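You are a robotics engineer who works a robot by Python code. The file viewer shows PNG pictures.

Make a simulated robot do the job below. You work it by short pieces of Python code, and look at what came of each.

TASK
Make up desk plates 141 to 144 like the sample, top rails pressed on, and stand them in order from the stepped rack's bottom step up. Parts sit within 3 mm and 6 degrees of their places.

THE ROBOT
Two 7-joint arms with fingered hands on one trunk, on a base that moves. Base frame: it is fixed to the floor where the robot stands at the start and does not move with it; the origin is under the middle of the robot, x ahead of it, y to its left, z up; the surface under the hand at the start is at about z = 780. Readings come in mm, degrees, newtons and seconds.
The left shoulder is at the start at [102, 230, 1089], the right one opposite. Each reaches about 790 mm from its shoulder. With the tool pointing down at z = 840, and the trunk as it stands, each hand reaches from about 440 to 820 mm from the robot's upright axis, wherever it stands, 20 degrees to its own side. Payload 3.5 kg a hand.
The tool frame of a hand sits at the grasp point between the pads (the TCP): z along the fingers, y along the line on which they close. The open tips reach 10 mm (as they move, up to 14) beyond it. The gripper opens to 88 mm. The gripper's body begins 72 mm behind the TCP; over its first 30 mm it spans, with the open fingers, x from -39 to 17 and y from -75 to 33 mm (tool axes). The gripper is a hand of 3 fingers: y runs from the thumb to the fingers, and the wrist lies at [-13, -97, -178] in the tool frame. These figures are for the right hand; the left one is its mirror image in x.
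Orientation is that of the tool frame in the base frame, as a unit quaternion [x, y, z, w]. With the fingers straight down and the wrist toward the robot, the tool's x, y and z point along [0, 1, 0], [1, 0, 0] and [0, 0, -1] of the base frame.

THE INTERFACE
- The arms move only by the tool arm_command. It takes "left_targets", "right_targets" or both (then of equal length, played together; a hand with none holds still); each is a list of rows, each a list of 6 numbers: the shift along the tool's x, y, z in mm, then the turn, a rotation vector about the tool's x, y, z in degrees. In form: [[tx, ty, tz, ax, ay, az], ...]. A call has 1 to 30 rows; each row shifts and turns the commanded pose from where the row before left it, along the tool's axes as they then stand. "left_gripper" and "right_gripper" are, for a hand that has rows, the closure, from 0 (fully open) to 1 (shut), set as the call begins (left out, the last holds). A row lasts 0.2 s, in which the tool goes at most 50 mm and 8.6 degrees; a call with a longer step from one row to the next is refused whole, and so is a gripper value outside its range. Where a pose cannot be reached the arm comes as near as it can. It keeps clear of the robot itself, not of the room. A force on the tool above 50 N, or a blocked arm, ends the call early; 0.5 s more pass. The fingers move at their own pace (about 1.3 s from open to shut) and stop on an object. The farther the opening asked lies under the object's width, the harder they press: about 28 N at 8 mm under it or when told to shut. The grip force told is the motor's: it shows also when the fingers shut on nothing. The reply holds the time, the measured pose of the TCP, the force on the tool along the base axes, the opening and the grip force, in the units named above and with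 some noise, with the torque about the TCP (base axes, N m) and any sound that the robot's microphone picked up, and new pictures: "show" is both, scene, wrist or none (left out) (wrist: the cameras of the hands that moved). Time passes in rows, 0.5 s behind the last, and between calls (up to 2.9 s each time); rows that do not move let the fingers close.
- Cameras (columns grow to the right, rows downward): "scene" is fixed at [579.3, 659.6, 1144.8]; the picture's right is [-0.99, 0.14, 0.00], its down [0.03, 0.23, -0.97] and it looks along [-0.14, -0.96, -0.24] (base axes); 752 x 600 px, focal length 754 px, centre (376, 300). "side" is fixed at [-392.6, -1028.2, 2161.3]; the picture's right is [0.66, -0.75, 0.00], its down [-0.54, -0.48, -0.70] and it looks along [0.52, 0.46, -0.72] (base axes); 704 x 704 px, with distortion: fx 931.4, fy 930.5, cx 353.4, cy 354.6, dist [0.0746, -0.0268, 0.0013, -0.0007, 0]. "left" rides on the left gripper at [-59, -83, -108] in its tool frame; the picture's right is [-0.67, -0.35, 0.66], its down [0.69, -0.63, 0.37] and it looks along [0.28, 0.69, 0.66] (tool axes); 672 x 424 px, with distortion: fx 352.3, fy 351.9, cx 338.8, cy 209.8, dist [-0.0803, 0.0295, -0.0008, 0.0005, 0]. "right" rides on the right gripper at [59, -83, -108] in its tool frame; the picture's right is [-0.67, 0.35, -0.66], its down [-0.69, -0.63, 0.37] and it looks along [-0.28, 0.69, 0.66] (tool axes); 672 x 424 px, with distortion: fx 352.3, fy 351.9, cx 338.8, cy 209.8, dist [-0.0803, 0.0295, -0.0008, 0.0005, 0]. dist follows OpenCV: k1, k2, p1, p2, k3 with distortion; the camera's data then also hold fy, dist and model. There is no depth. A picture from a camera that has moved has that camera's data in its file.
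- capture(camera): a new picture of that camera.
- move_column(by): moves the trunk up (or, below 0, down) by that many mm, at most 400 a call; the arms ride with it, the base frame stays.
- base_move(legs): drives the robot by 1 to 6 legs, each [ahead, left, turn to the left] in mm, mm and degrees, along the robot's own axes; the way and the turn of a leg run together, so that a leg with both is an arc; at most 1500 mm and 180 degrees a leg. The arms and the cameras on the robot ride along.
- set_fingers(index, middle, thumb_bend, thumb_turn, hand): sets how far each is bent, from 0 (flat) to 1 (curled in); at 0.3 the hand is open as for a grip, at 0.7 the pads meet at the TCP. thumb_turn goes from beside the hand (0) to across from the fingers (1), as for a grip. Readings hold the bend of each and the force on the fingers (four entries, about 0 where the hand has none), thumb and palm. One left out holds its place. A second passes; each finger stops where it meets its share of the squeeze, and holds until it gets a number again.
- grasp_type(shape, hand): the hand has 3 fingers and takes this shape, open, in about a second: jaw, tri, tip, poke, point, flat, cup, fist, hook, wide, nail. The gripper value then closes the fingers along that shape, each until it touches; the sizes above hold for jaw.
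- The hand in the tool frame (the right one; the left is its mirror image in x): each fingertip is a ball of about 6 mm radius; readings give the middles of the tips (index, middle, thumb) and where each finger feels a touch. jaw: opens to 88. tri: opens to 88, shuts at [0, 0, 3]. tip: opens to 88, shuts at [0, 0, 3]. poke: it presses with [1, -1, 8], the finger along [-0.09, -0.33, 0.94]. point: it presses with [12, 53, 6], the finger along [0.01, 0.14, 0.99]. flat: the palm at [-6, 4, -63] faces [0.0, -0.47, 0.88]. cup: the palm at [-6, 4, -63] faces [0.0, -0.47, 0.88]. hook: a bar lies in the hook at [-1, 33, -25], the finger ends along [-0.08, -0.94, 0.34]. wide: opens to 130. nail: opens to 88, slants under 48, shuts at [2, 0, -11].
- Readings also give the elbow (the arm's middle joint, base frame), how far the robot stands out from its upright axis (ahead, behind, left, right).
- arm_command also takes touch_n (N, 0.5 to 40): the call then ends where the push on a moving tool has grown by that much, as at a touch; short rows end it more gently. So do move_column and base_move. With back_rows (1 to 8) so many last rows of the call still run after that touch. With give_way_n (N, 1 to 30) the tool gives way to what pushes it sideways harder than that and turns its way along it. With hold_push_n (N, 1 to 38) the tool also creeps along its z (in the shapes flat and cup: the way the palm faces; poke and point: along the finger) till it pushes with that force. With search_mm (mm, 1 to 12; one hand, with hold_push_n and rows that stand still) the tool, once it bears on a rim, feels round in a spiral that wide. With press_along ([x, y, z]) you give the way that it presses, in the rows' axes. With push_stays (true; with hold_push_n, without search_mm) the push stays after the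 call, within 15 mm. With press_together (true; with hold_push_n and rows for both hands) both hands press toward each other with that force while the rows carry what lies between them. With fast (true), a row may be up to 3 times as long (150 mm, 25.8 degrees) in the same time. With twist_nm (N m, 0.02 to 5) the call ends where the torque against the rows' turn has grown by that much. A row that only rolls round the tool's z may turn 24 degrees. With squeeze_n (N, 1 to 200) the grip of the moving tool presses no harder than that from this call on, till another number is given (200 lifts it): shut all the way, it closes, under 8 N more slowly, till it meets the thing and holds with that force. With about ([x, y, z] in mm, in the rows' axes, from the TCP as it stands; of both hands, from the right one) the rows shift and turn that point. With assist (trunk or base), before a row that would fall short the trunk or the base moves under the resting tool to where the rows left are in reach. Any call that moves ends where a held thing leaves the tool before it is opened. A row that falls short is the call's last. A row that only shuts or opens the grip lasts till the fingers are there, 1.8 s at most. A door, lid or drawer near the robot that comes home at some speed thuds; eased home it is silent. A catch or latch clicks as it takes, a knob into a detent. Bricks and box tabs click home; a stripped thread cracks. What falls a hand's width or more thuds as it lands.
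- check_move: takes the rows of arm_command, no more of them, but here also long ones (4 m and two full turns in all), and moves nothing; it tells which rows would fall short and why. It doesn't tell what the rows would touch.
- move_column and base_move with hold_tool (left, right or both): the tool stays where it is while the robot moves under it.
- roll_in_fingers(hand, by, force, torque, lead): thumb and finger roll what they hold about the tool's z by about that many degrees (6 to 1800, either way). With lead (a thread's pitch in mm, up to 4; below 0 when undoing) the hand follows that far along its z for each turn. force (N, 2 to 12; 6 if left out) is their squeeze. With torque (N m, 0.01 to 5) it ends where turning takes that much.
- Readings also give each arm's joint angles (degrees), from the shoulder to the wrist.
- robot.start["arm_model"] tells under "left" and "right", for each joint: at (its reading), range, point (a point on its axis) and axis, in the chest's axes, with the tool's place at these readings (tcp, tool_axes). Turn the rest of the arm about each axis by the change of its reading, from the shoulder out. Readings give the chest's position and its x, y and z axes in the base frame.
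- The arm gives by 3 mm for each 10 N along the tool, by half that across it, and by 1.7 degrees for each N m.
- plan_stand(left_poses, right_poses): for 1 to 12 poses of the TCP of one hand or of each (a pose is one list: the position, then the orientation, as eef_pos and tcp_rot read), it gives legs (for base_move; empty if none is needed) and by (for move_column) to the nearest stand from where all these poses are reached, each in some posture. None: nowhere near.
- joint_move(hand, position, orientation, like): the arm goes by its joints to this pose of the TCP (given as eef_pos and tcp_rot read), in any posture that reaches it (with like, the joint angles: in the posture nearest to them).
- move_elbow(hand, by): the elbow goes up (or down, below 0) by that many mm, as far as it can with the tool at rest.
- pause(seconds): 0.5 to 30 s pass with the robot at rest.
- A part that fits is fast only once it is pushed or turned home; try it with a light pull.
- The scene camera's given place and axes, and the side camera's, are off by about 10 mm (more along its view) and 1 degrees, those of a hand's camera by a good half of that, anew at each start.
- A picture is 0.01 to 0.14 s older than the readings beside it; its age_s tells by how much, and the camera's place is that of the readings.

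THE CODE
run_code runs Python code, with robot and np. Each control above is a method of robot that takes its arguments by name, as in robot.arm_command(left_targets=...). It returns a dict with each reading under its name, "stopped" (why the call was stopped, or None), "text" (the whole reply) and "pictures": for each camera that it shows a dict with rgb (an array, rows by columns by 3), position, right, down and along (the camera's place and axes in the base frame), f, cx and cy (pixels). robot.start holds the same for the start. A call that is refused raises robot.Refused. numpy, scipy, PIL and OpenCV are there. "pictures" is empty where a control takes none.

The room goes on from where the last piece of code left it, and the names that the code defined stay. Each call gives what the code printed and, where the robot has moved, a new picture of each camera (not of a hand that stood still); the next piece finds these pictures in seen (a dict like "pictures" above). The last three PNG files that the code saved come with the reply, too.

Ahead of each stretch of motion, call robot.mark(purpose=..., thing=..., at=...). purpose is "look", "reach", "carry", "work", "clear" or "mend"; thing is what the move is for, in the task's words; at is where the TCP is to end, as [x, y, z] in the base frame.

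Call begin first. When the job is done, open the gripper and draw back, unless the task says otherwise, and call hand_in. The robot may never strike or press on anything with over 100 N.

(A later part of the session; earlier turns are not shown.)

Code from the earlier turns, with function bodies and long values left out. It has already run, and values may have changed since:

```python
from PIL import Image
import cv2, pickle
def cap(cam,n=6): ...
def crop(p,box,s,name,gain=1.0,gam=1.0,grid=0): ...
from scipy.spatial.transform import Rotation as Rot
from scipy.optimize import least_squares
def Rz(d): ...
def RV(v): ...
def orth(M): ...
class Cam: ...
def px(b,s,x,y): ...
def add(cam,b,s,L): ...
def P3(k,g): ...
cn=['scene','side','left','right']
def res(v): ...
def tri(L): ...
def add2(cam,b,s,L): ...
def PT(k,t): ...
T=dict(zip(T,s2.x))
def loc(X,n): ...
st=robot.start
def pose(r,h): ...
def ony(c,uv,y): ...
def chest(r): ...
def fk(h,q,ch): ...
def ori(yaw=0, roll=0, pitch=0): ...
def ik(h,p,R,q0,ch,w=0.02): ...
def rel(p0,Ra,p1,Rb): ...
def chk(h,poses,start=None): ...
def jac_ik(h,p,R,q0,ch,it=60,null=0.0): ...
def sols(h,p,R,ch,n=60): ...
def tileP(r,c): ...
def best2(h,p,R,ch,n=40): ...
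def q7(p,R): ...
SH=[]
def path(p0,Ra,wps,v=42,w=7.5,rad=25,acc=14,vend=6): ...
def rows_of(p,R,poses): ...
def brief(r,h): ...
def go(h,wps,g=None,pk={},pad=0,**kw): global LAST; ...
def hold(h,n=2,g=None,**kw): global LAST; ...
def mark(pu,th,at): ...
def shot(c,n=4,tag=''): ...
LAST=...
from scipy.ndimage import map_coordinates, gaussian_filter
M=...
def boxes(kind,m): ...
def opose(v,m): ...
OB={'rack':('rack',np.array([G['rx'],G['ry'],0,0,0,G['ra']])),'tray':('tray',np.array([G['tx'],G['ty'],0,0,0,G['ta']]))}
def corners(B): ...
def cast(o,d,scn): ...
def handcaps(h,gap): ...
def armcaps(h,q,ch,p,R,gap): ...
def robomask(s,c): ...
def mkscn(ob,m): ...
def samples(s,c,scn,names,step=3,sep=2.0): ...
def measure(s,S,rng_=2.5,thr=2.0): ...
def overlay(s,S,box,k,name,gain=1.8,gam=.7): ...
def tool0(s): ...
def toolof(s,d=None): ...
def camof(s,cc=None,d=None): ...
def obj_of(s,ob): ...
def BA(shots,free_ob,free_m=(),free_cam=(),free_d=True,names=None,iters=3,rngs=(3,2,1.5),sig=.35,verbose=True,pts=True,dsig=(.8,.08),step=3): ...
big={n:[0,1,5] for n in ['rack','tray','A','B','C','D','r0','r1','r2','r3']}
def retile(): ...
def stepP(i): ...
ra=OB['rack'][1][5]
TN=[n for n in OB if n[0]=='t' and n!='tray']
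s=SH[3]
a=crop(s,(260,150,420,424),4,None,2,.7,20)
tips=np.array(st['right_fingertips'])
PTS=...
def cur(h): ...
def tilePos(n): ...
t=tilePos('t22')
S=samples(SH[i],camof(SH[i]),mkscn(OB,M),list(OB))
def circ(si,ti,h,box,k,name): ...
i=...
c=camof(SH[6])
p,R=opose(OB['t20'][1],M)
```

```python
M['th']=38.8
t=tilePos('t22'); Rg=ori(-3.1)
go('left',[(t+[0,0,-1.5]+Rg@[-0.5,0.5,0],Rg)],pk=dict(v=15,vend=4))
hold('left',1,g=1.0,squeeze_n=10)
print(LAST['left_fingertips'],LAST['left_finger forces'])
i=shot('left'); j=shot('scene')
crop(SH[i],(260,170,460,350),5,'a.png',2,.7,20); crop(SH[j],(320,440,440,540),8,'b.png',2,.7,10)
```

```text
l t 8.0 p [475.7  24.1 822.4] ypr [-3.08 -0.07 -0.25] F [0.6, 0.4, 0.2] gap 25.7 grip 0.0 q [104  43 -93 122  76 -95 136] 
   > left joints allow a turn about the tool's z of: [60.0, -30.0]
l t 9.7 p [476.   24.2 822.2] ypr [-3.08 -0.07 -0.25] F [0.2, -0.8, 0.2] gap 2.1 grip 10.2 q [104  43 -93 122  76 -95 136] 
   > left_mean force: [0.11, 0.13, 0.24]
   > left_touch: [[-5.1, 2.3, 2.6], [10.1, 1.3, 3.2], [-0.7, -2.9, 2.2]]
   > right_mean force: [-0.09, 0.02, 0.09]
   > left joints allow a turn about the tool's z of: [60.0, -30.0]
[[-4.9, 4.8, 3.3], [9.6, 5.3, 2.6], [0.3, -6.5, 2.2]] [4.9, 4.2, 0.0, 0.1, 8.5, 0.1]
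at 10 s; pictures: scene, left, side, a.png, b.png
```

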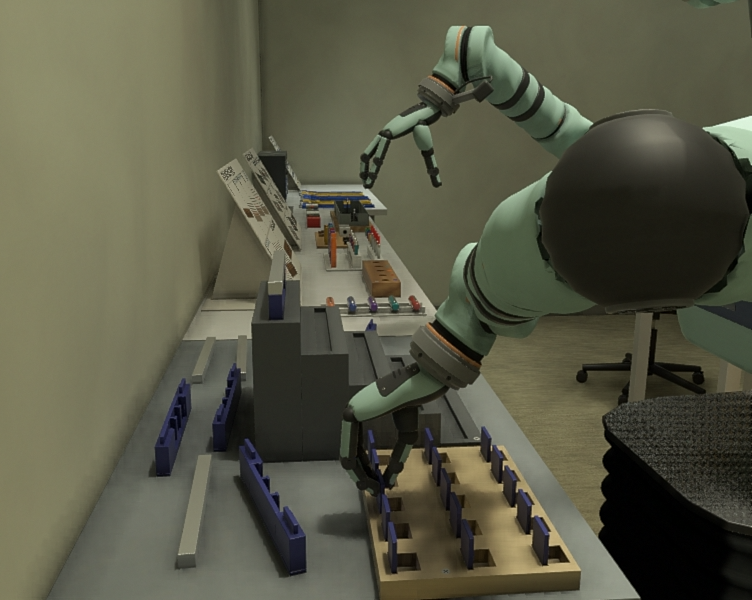

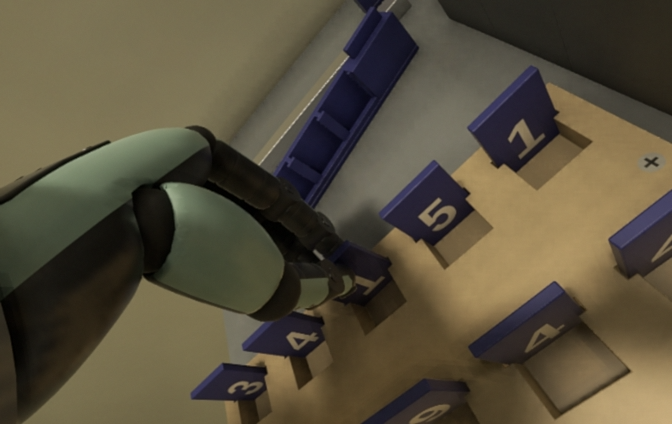

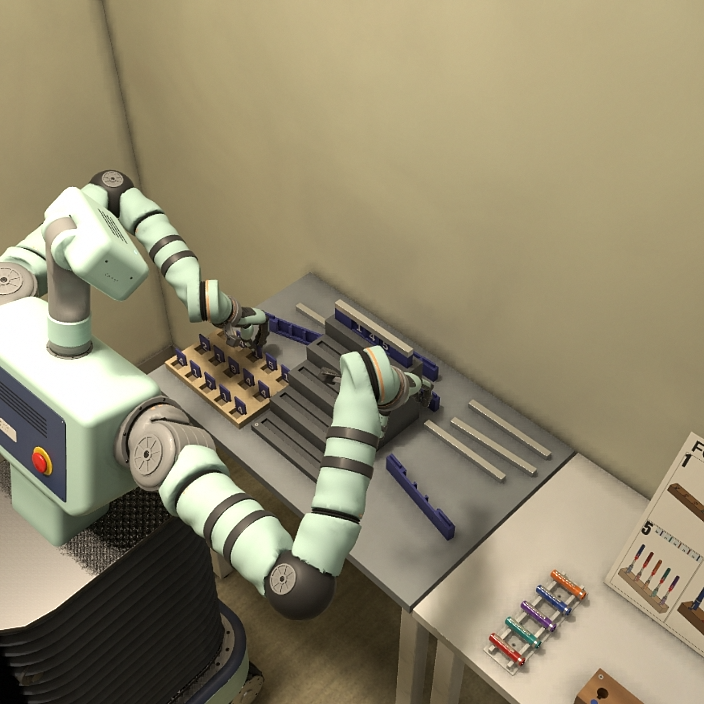

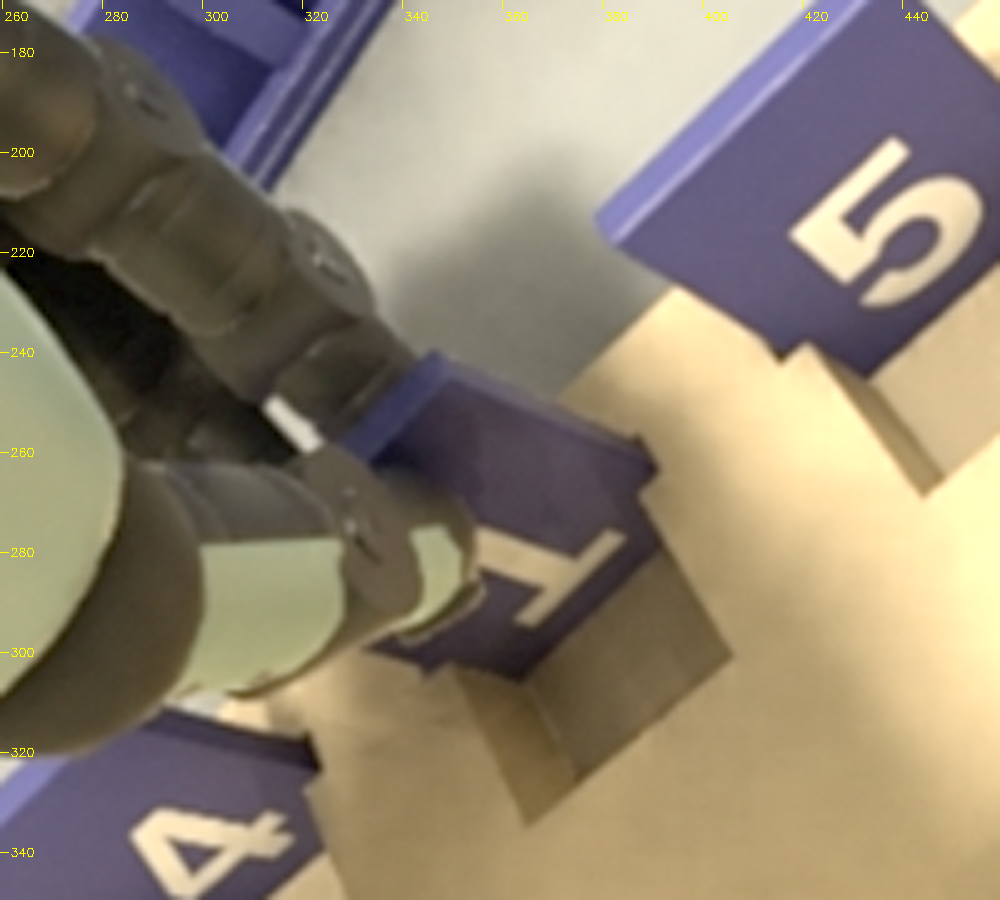

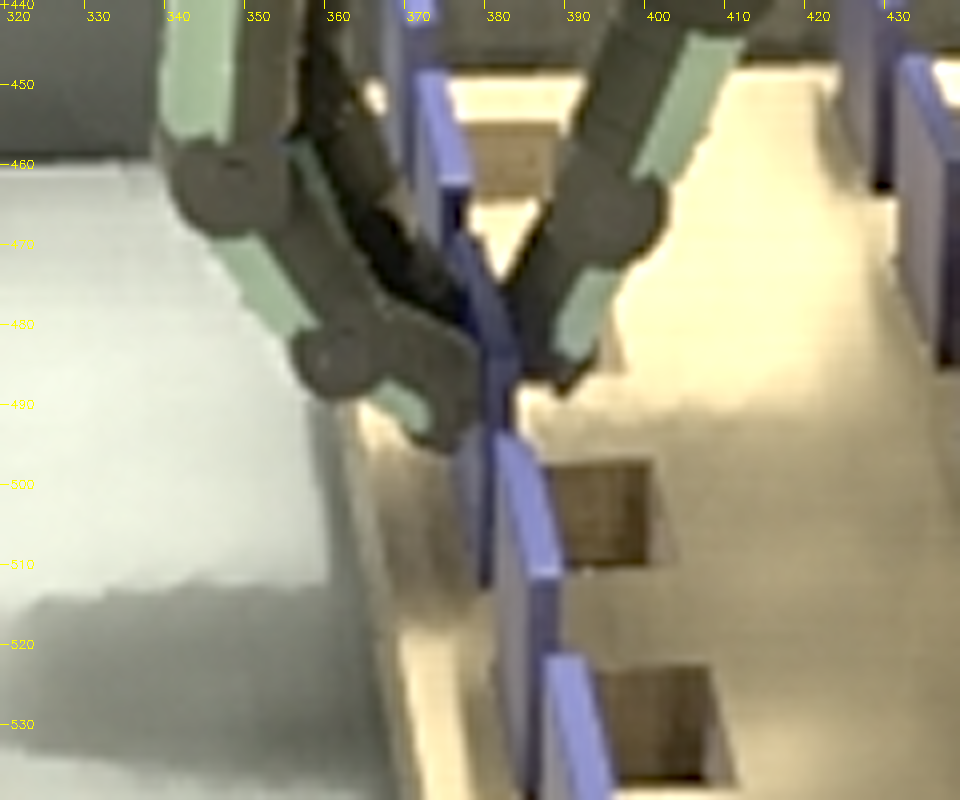

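```python
def locate(i,names=None,v=False):
    BA([i],{},names=names or [n for n in STATIC if n in OB],rngs=(5,2.5,1.5),pts=False,dsig=(1.5,.1),verbose=v)
STATIC=['rack','tray','A','B','C','D','r0','r1','r2','r3']+[n for n in TN if n!='t22']
for s in SH: s.setdefault('ob0',{n:(k,v.copy()) for n,(k,v) in OB.items()})
locate(8,v=True)
p,R=cur('left'); pt,Rt=opose(OB['t22'][1],M)
INH=(R.T@(pt-p),R.T@Rt); print(INH)
def pocket(b,k,zb):
    """pose of a tile (top middle) whose lower edge is zb above the base's underside; k=+1 left, 0 middle, -1 right"""
    p,R=opose(OB[b][1],M); return p+R@[0,k*M['pp'],zb+M['th']],R
def toolfor(pt,Rt,inh): R=Rt@inh[1].T; return pt-R@inh[0],R
pa,Ra=toolfor(*pocket('A',1,38.5),INH); print(pa)
mark('carry','digit tile 1',toolfor(*pocket('A',1,10),INH)[0])
go('left',[(p+[0,0,28],R),(p+[0,0,50],R),(pa+[-8,0,18],Ra),(pa,Ra)],pk=dict(v=30,acc=9,rad=12,vend=4))
i=shot('left'); j=shot('scene'); print(LAST['left_fingertips'])
crop(SH[i],(260,150,480,370),5,'a.png',2.2,.7,20); crop(SH[j],(230,420,330,560),8,'b.png',2,.7,10)
```

```text
8 left 843 med|e| 0.13 [-0.47 -0.88 -0.57 -0.09  0.05  0.05]
(array([ 0.79, -0.2 , -1.62]), array([[ 0.,  1.,  0.],
       [ 1., -0.,  0.],
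       [ 0.,  0., -1.]]))
[568.62  36.56 853.59]
l t 11.9 p [568.2  36.4 855. ] ypr [13.24  0.07 -0.09] F [-0.3, -0.7, 0.1] gap 0.7 grip 10.0 q [108  40 -91 101  87 -95 133] 
   > left_touch: [[-5.1, 2.3, 3.6], [10.7, 0.9, 3.1], [0.4, -3.3, 2.1]]
   > left joints allow a turn about the tool's z of: [180.0, -60.0]
[[-4.9, 4.8, 3.3], [9.6, 5.3, 2.6], [0.3, -6.5, 2.2]]
at 12 s; pictures: scene, left, side, a.png, b.png
```

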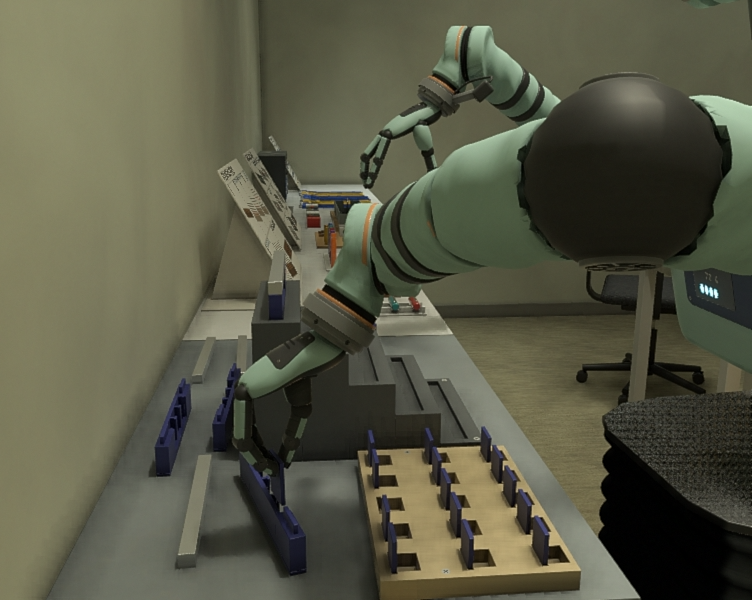

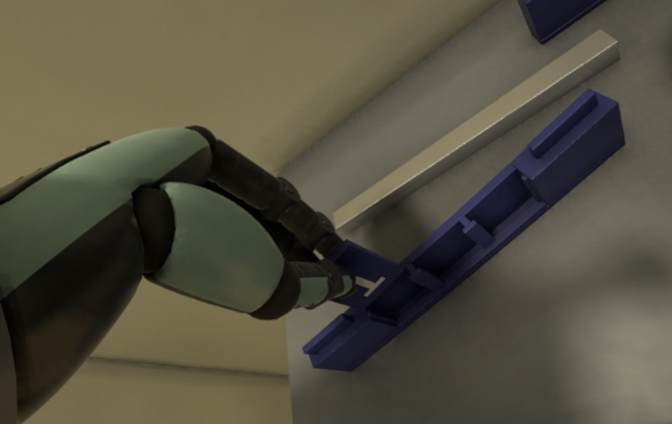

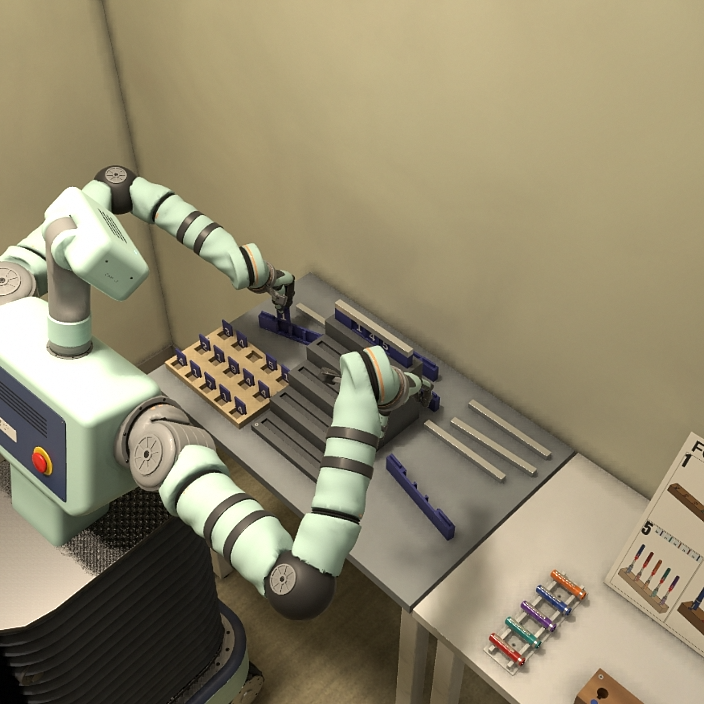

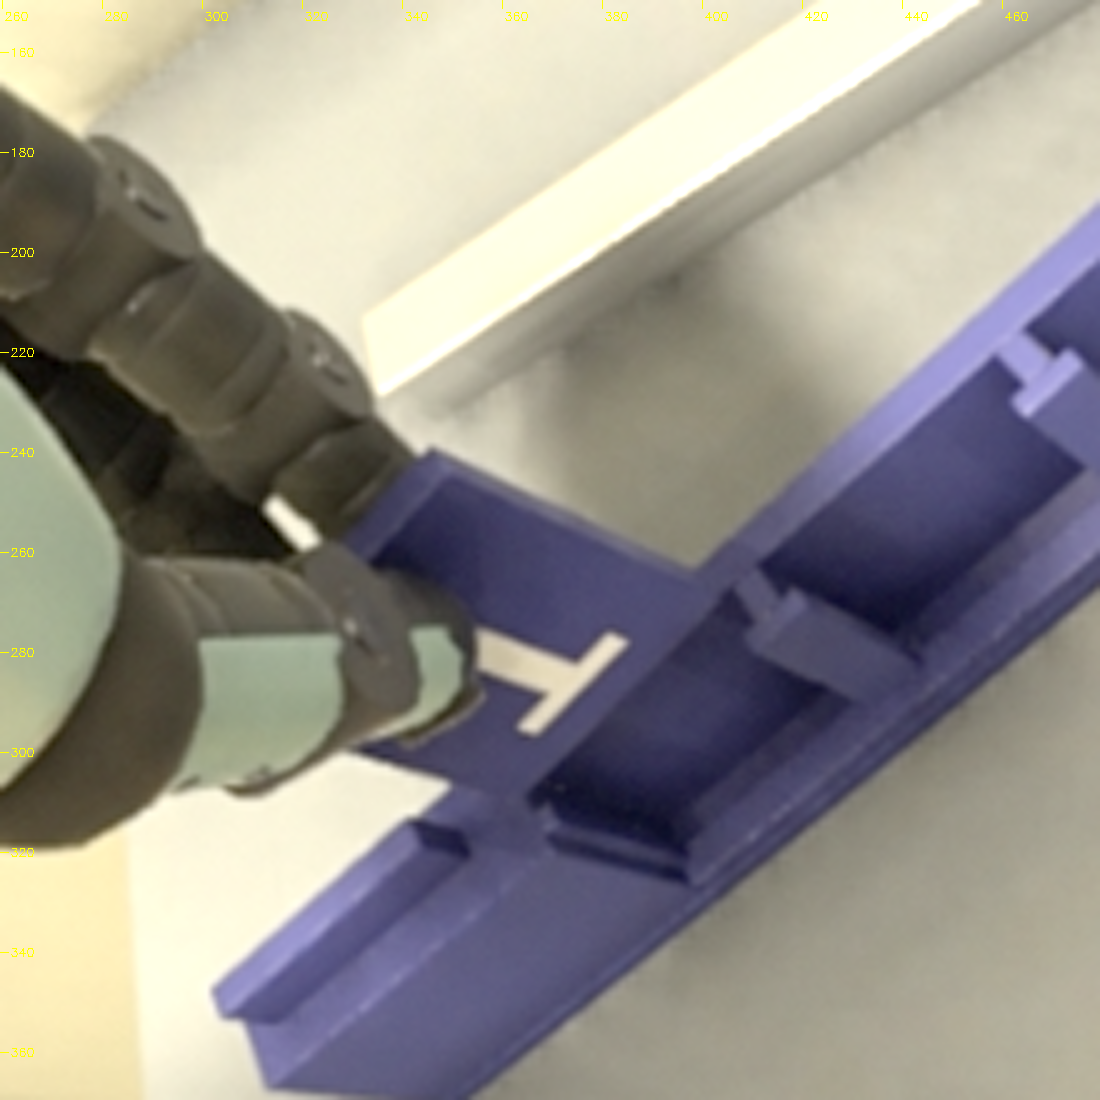

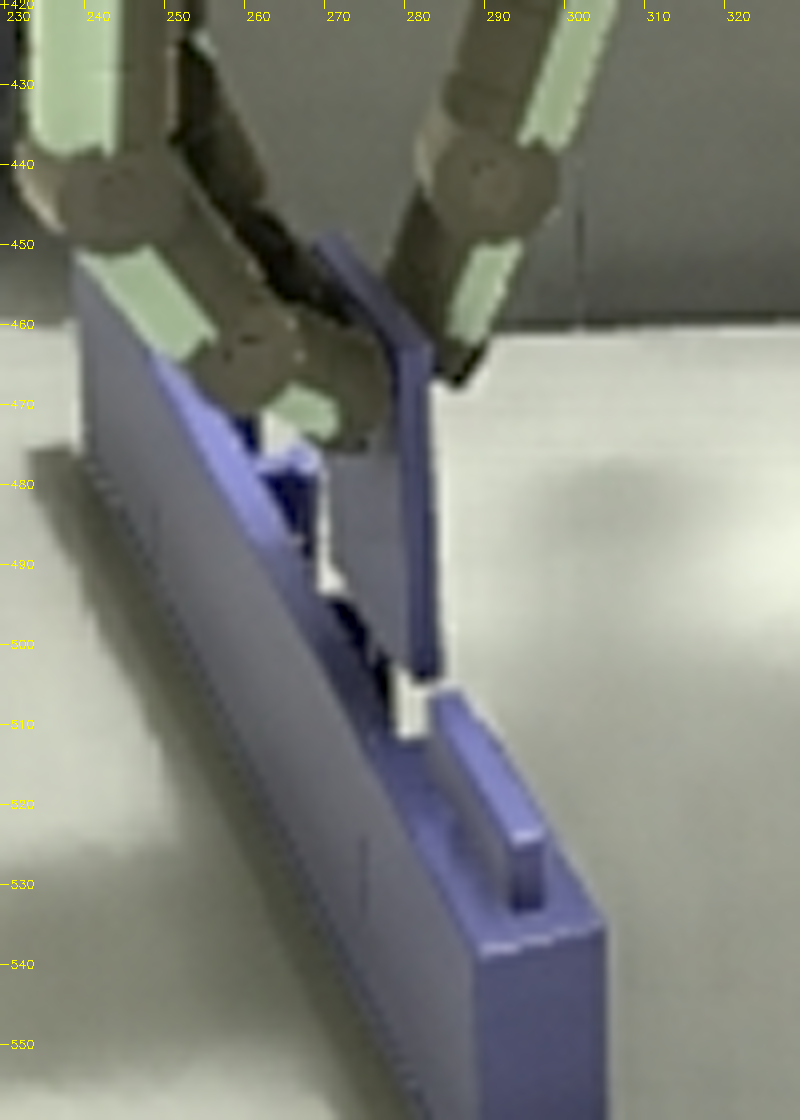

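```python
MARG=[1.5,6]
def robomask(s,c):
    H_,W_=s['rgb'].shape[:2]; m=np.zeros((H_,W_),np.uint8); rd=s['rd']
    for h in ('left','right'):
        p,R=pose(rd,h)
        if h==s['cam']: p,R=toolof(s)
        C=armcaps(h,rd[h+'_joint angles'],chest(rd),p,R,max(rd[h+'_finger_gap'],0))
        if h==s['cam']: C=C[:11]
        for ci,(a,b,r) in enumerate(C):
            mg=(-1.5 if ci in(0,4,8) else 0 if ci<11 else 5) if s['cam']!='side' else 4
            for X in np.linspace(a,b,14):
                q=(X-c.t)@c.R
                if q[2]>20 and np.hypot(q[0],q[1])/q[2]<1.6:
                    cv2.circle(m,tuple(int(round(x)) for x in c.proj(X)),int(c.fx*(r+mg)/q[2]*np.linalg.norm(q)/q[2]*.95+1),1,-1)
    return m
_samples=samples; _measure=measure
def samples(s,c,scn,names,step=3,sep=2.0):
    S=_samples(s,c,scn,names,step,sep)
    if S is None: return S
    kinds=np.array([OB[n][0] in('base','tile') for n,*_ in scn]+[False])
    S['ba']=kinds[np.where(S['ia']<0,-1,S['ia']//3)]; S['bb']=kinds[np.where(S['ib']<0,-1,S['ib']//3)]; return S
def measure(s,S,rng_=2.5,thr=1.6):
    _measure(s,S,rng_,thr)
    for e,k in ((-1,'ba'),(1,'bb')):
        U=S['m']+e*1.5*S['n']; col=np.stack([map_coordinates(s['g'][...,j],[U[:,1],U[:,0]],order=1,mode='nearest') for j in range(3)],-1)
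        bl=col[:,2]>1.12*col[:,1]+1
        S['ok']&=(bl==S[k])
    return S
def setob(n,p,R):
    e=Rot.from_matrix(R).as_euler('ZYX',degrees=True); rv=Rot.from_matrix(Rz(-e[0])@R).as_rotvec(degrees=True)
    OB[n]=(OB[n][0],np.array([p[0],p[1],p[2]-M['zt'],rv[0],rv[1],e[0]+rv[2]]))
def inbase(n,b):
    p,R=opose(OB[b][1],M); pt,Rt=opose(OB[n][1],M); hh=M['th'] if OB[n][0]=='tile' else 0
    return (pt+Rt@[0,0,-hh]-p)@R, Rot.from_matrix(R.T@Rt).as_rotvec(degrees=True)
def carry(n,i,inh):
    p,R=toolof(SH[i]); setob(n,p+R@inh[0],R@inh[1])
carry('t22',10,INH); locate(10,v=True); carry('t22',10,INH); print(inbase('t22','A'))
BA([10],{},['xb','xf','xl','pp','lip','ye','web','rw','rh','r0','r1','fz','hW','hL','hH'],names=['A','r0','B'],pts=False,rngs=(1.5,1.2),iters=2,step=1.5,dsig=(1.5,.1))
BA([10,11],{'t22':[0,1,2,3,4,5]},free_d=False,names=['t22'],pts=False,rngs=(3,2,1.5),step=1.5)
print(inbase('t22','A'))
for i,box,k,nm in((10,(290,190,490,370),6,'a.png'),(11,(250,440,320,550),10,'b.png')):
    S=samples(SH[i],camof(SH[i]),mkscn(OB,M),['t22','A'],step=2); measure(SH[i],S,1.5); S['clean']=S['ok']; overlay(SH[i],S,box,k,nm,2.2)
```

```text
10 left 837 med|e| 0.16 [ 1.53  0.86 -1.26  0.02  0.1  -0.01]
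(array([ 0.67, 34.27, 38.38]), array([ 0.15,  0.37, -0.24]))
10 left 1503 med|e| 0.12 [ 1.41  0.77 -1.17  0.05  0.09 -0.  ]
{'xb': 2.33, 'xf': -2.45, 'xl': -4.72, 'pp': 34.33, 'lip': 7.4, 'ye': 49.81, 'web': 2.96, 'rw': 3.88, 'rh': 8.8, 'r0': 58.17, 'r1': 89.73, 'fz': 3.98, 'hW': 14.01, 'hL': 188.46, 'hH': 33.3}
10 left 100 med|e| 0.22 [ 1.41  0.77 -1.17  0.05  0.09 -0.  ]
11 scene 39 med|e| 0.14 
t22 [569.05  37.81  76.57  -0.65   1.07  17.41]
(array([ 0.22, 34.13, 37.78]), array([-0.68,  1.05,  3.92]))
at 12 s; pictures: a.png, b.png
```

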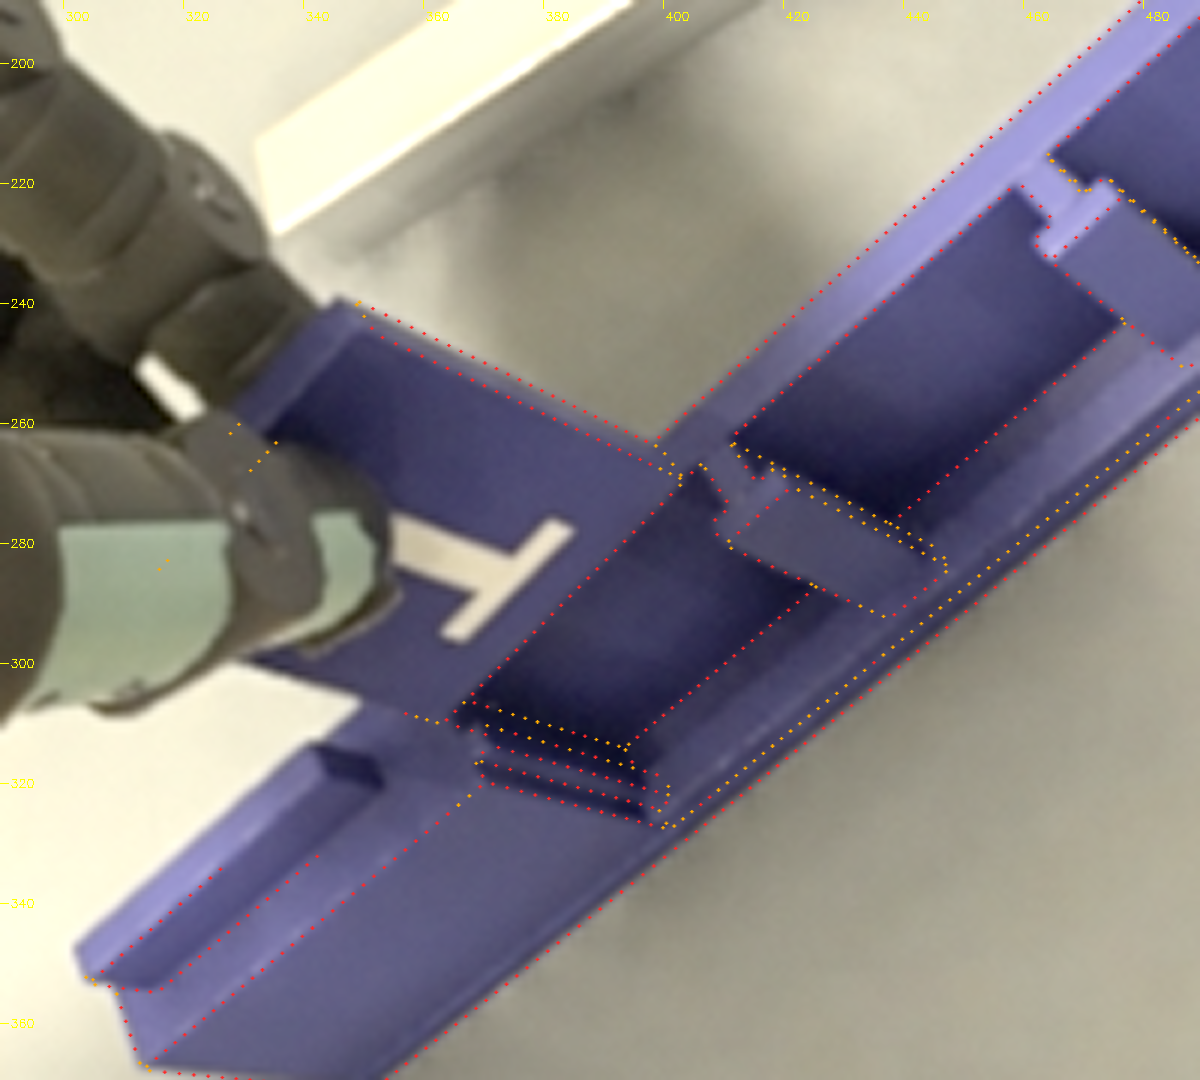

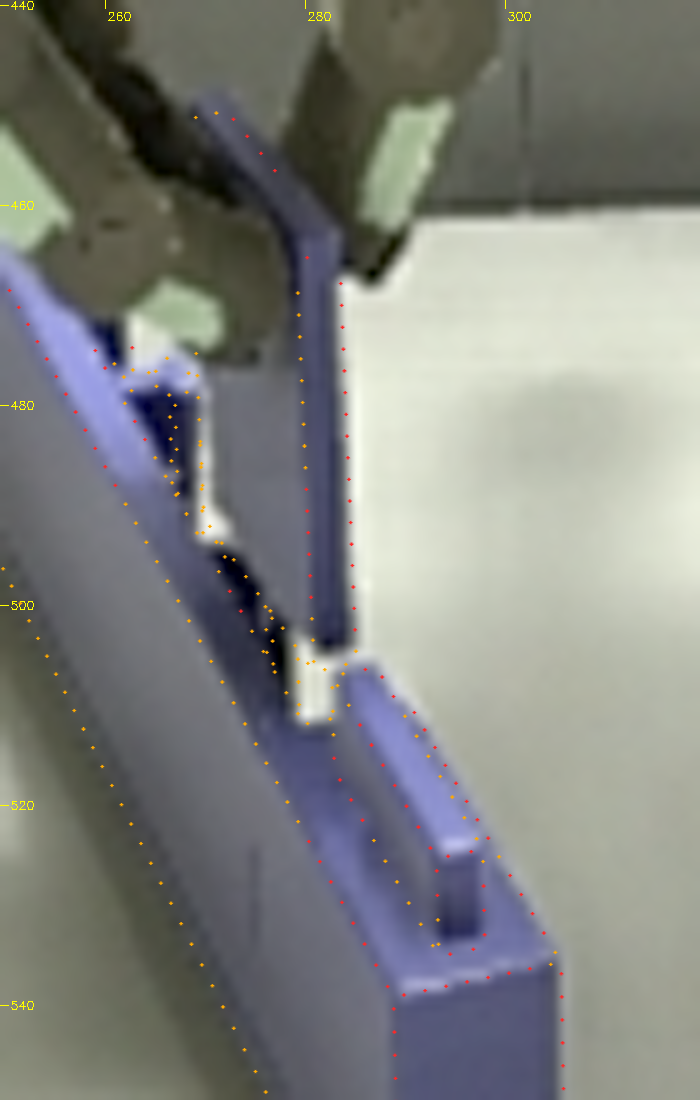

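```python
_robomask=robomask; NOMASK=[False]
def robomask(s,c):
    return np.zeros(s['rgb'].shape[:2],np.uint8) if NOMASK[0] else _robomask(s,c)
def measure(s,S,rng_=2.5,thr=1.6):
    _measure(s,S,rng_,thr)
    for e,k in ((-1,'ba'),(1,'bb')):
        U=S['m']+e*1.5*S['n']; col=np.stack([map_coordinates(s['g'][...,j],[U[:,1],U[:,0]],order=1,mode='nearest') for j in range(3)],-1)
        bl=col[:,2]>1.02*col[:,1]
        S['ok']&=(bl==S[k])
    return S
_s2=samples; SEP=[2.0]
def samples(s,c,scn,names,step=3,sep=None): return _s2(s,c,scn,names,step,SEP[0])
def views(L,names):
    ims=[]
    for i,box,k in L:
        NOMASK[0]=True; S=samples(SH[i],camof(SH[i]),mkscn(OB,M),names,step=2); NOMASK[0]=False
        measure(SH[i],S,1.5); S['clean']=S['ok']; overlay(SH[i],S,box,k,'tmp.jpg',2.2); ims.append(np.array(Image.open('tmp.jpg')))
    H_=max(a.shape[0] for a in ims); Image.fromarray(np.hstack([np.pad(a,((0,H_-a.shape[0]),(0,4),(0,0))) for a in ims])).save('a.png')
def overlay(s,S,box,k,name,gain=1.8,gam=.7):
    a=crop(s,box,k,None,gain,gam,20)
    for i,uv in enumerate(S['uv']):
        x,y=(uv-box[:2]+.5)*k; cv2.circle(a,(int(x*8),int(y*8)),9,(255,40,40) if S['clean'][i] else (255,170,0),-1,cv2.LINE_AA,3)
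    Image.fromarray(a).save(name,quality=98,subsampling=0) if name.endswith('jpg') else Image.fromarray(a).save(name)
M['th']=37.8; carry('t22',10,INH)
NOMASK[0]=True; SEP[0]=1.2
for sh in ([11],[10],[10,11]):
    BA(sh,{'t22':[0,1,2,3,4,5] if len(sh)>1 else [0,4,5]},['th','tt','tw'] if len(sh)>1 else [],free_d=False,names=['t22'],pts=False,rngs=(2,1.5,1.2),step=1.2)
    print(inbase('t22','A'))
NOMASK[0]=False
views([(10,(315,230,425,330),8),(11,(258,440,300,520),10)],['t22','A'])
```

```text
11 scene 77 med|e| 0.18 
t22 [568.47  37.29  77.28   0.17   0.53  15.22]
(array([-0.12, 34.34, 39.48]), array([0.16, 0.53, 1.73]))
10 left 126 med|e| 0.31 [ 1.41  0.77 -1.17  0.05  0.09 -0.  ]
t22 [569.28  37.29  77.28   0.17   2.87  17.25]
(array([-0.87, 34.04, 39.52]), array([0.07, 2.87, 3.76]))
10 left 189 med|e| 0.17 [ 1.41  0.77 -1.17  0.05  0.09 -0.  ]
11 scene 83 med|e| 0.12 
t22 [568.83  37.76  78.32  -0.68   0.6   17.35]
{'th': 40.84, 'tt': 3.56, 'tw': 29.68}
(array([ 0.29, 34.1 , 37.48]), array([-0.7 ,  0.58,  3.86]))
at 12 s; pictures: a.png
```

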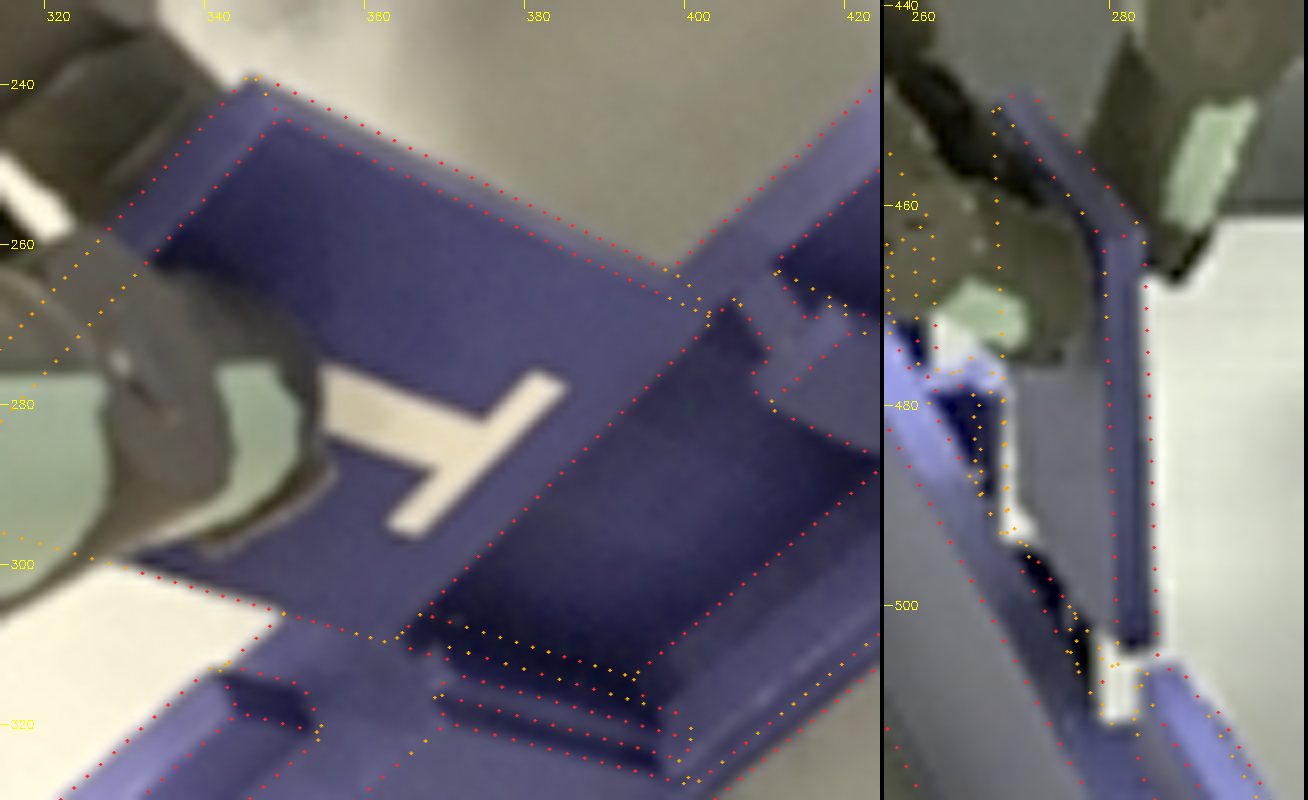

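```python
def tie(i,names,v=True):
    """shift a fixed camera's picture so that the named things' edges sit best"""
    s=SH[i]; c=camof(s)
    for it in range(2):
        S=samples(s,c,mkscn(OB,M),names,step=1.5); measure(s,S,1.5); k=S['ok']
        so=least_squares(lambda d:S['n'][k]@d-S['off'][k],[0,0],loss='cauchy',f_scale=.3); c.cx+=so.x[0]; c.cy+=so.x[1]
    if v: print('tie',c.cx-s['cx'],c.cy-s['cy'],k.sum(),np.median(abs(so.fun)))
SEP[0]=2.0
BA([0,2,4,6,8,10,11],{'A':[0,1,5],'r0':[0,1,5]},['hW','hL','hH','rh','rw'],names=['A','r0','B','rack','tray']+[n for n in TN if n!='t22'],pts=False,rngs=(1.5,),iters=1,step=3)
tie(11,['A'])
NOMASK[0]=True; SEP[0]=1.2
for th in (38.8,40):
    M['th']=th
    BA([10,11],{'t22':[0,1,2,3,4,5]},free_d=False,names=['t22'],pts=False,rngs=(1.5,1.2),iters=2,step=1.2)
    print(th,inbase('t22','A'))
NOMASK[0]=False
views([(10,(315,230,425,330),8),(11,(258,440,300,520),10)],['t22','A'])
```

```text
0 scene 1183 med|e| 0.15 
2 left 805 med|e| 0.11 [ 0.29  0.91  0.61  0.04 -0.03  0.05]
4 left 954 med|e| 0.13 [ 0.23 -0.77  0.07 -0.07 -0.05  0.  ]
6 left 851 med|e| 0.21 [-0.58  0.31 -0.59  0.03  0.04 -0.04]
8 left 806 med|e| 0.24 [-0.55 -0.86 -0.59 -0.1   0.05  0.04]
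10 left 834 med|e| 0.12 [ 1.52  0.88 -1.2   0.02  0.09 -0.02]
11 scene 1033 med|e| 0.15 
A [576.27   3.98   0.     0.     0.    13.49]
r0 [643.14 -20.93   0.     0.     0.    -0.81]
{'hW': 13.85, 'hL': 188.35, 'hH': 33.46, 'rh': 8.76, 'rw': 3.9}
tie 0.1070277727342841 -0.2172894427369556 219 0.2279847141174121
10 left 149 med|e| 0.18 [ 1.52  0.88 -1.2   0.02  0.09 -0.02]
11 scene 86 med|e| 0.13 
t22 [568.94  37.94  78.2   -0.58   0.22  17.8 ]
38.8 (array([ 0.68, 34.32, 39.4 ]), array([-0.59,  0.2 ,  4.31]))
10 left 189 med|e| 0.19 [ 1.52  0.88 -1.2   0.02  0.09 -0.02]
11 scene 81 med|e| 0.19 
t22 [569.05  37.94  78.12  -1.11   1.4   16.99]
40 (array([-0.03, 33.87, 38.14]), array([-1.15,  1.36,  3.5 ]))
at 12 s; pictures: a.png
```

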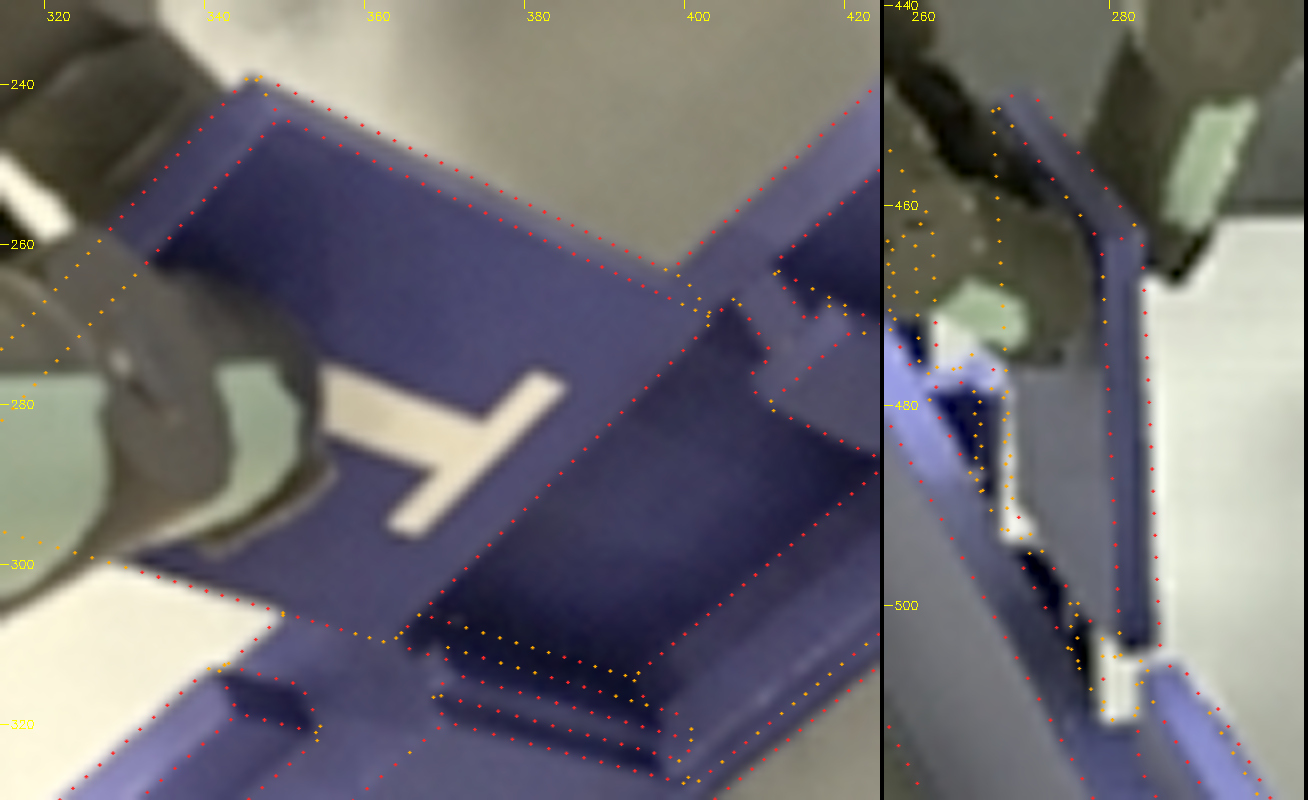

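```python
M['th']=39.7
pb,Rb=opose(OB['A'][1],M); Rt=Rb@RV([-.8,.8,3.8]); setob('t22',pb+Rb@[.3,34.1,38.4]+Rt@[0,0,M['th']],Rt)
def inhand(n,i):
    p,R=toolof(SH[i]); pt,Rt=opose(OB[n][1],M); return R.T@(pt-p),R.T@Rt
INH=inhand('t22',10); print(INH[0])
pa,Ra=toolfor(*pocket('A',1,35.0),INH)
go('left',[(pa,Ra)],pk=dict(v=8,w=2.5,vend=4),pad=1)
def tilefit(n,b,inh,shots=None,v=True):
    i,j=shots or (shot('left'),shot('scene'))
    SEP[0]=2.0; NOMASK[0]=False
    carry(n,i,inh); locate(i,[b]+[k for k in ('r0','B','rack','tray') if k in STATIC and k!=b]); locate(i,[b]) if False else None; carry(n,i,inh); tie(j,[b],False)
    print('predicted',inbase(n,b))
    NOMASK[0]=True; SEP[0]=1.2
    BA([i,j],{n:[0,1,2,3,4,5]},free_d=False,names=[n],pts=False,rngs=(2.5,1.5,1.2),step=1.2,verbose=False)
    NOMASK[0]=False; print('fitted',inbase(n,b),i,j,[(SH[k]['S']['ok'].sum(),round(np.median(abs(SH[k]['S']['off'][SH[k]['S']['ok']])),2)) for k in (i,j)])
    u,w=camof(SH[j]).proj(opose(OB[n][1],M)[0]).astype(int)
    if v: views([(i,(315,230,425,330),7),(j,(u-20,w-15,u+22,w+65),9)],[n,b])
    SEP[0]=2.0; return i,j
i,j=tilefit('t22','A',INH)
```

```text
[ 1.31 -0.24 -2.47]
l t 12.9 p [567.2  35.5 851.7] ypr [ 9.5   0.69 -0.46] F [0.1, 0.6, -0.8] gap 0.8 grip 10.4 q [107  41 -91 102  84 -93 130] 
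   > left_touch: [[-5.3, 2.4, 3.0], [8.5, 1.4, 3.2], [-0.5, -2.3, 2.2]]
   > left joints allow a turn about the tool's z of: [170.0, -70.0]
predicted (array([-0.82, 33.86, 34.54]), array([-0.28,  0.18,  0.13]))
fitted (array([-1.4 , 33.45, 34.34]), array([-1.1 ,  1.39, -0.17])) 12 13 [(np.int64(180), np.float64(0.21)), (np.int64(83), np.float64(0.19))]
at 13 s; pictures: scene, left, side, a.png
```

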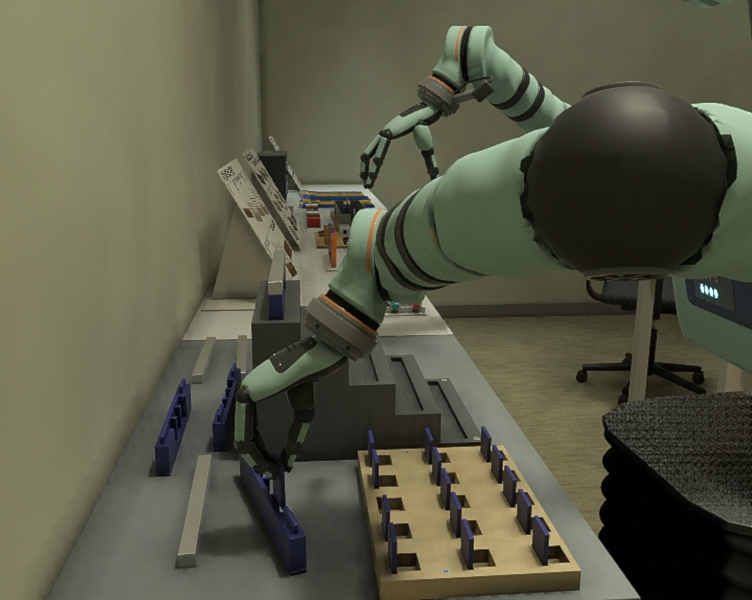

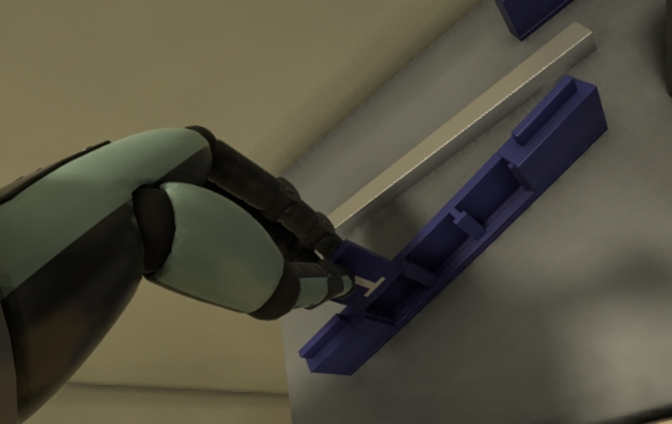

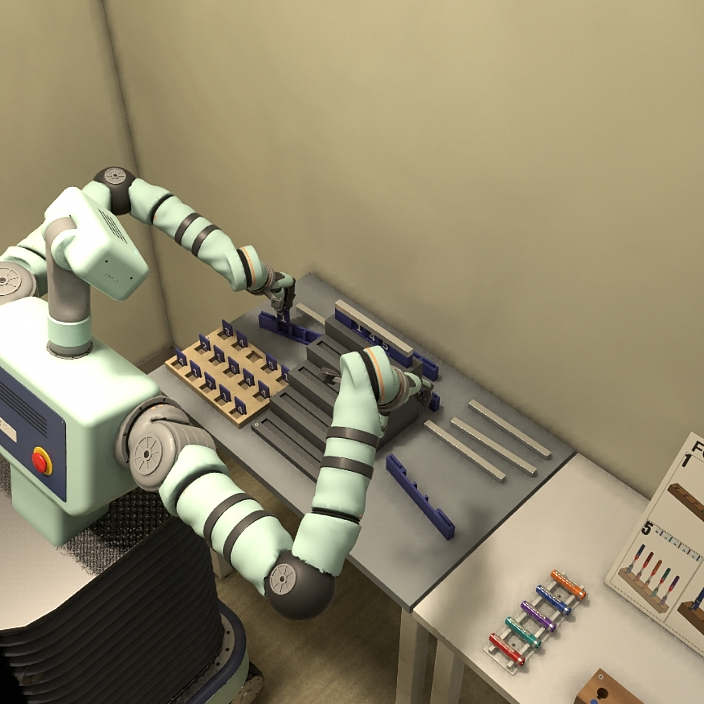

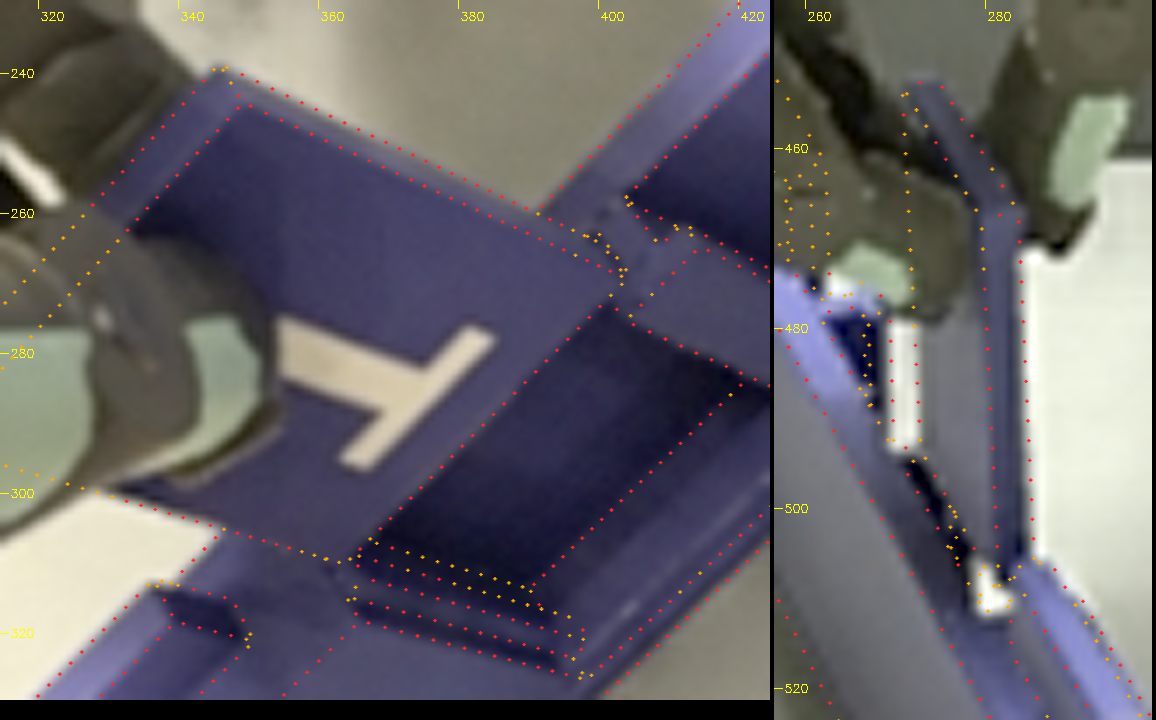

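```python
def nudge(h,d,R=np.eye(3),n=1,pad=1,**kw):
    global LAST
    p,Rt=cur(h); v=Rt.T@(R@np.array(d,float))/n
    LAST=robot.arm_command(**{h+'_targets':[[float(x) for x in v]+[0,0,0]]*n+[[0.]*6]*pad},**kw); brief(LAST,h)
print('before',toolof(SH[10])[0],toolof(SH[12])[0],pa)
nudge('left',[1.25,.7,0],Rb)
i,j=tilefit('t22','A',INH); print(toolof(SH[i])[0]-toolof(SH[12])[0],Rb@[1.25,.7,0])
```

```text
before [569.52  36.68 853.53] [568.12  35.72 849.66] [568.73  36.16 850.12]
l t 13.4 p [568.6  36.2 851.8] ypr [ 9.66  0.69 -0.47] F [-0.8, -0.2, -0.1] gap 0.6 grip 10.1 q [107  41 -91 102  84 -93 129] 
   > left_touch: [[-5.5, 2.9, 3.2], [9.4, 0.9, 2.7], [0.3, -1.6, 1.2]]
   > left joints allow a turn about the tool's z of: [170.0, -70.0]
predicted (array([ 0.45, 33.69, 34.88]), array([-0.3 ,  0.21,  0.15]))
fitted (array([-0.9 , 33.64, 34.79]), array([0.07, 3.07, 1.13])) 14 15 [(np.int64(176), np.float64(0.24)), (np.int64(83), np.float64(0.14))]
[1.29 0.15 0.34] [1.05 0.97 0.  ]
at 13 s; pictures: scene, side, a.png
```

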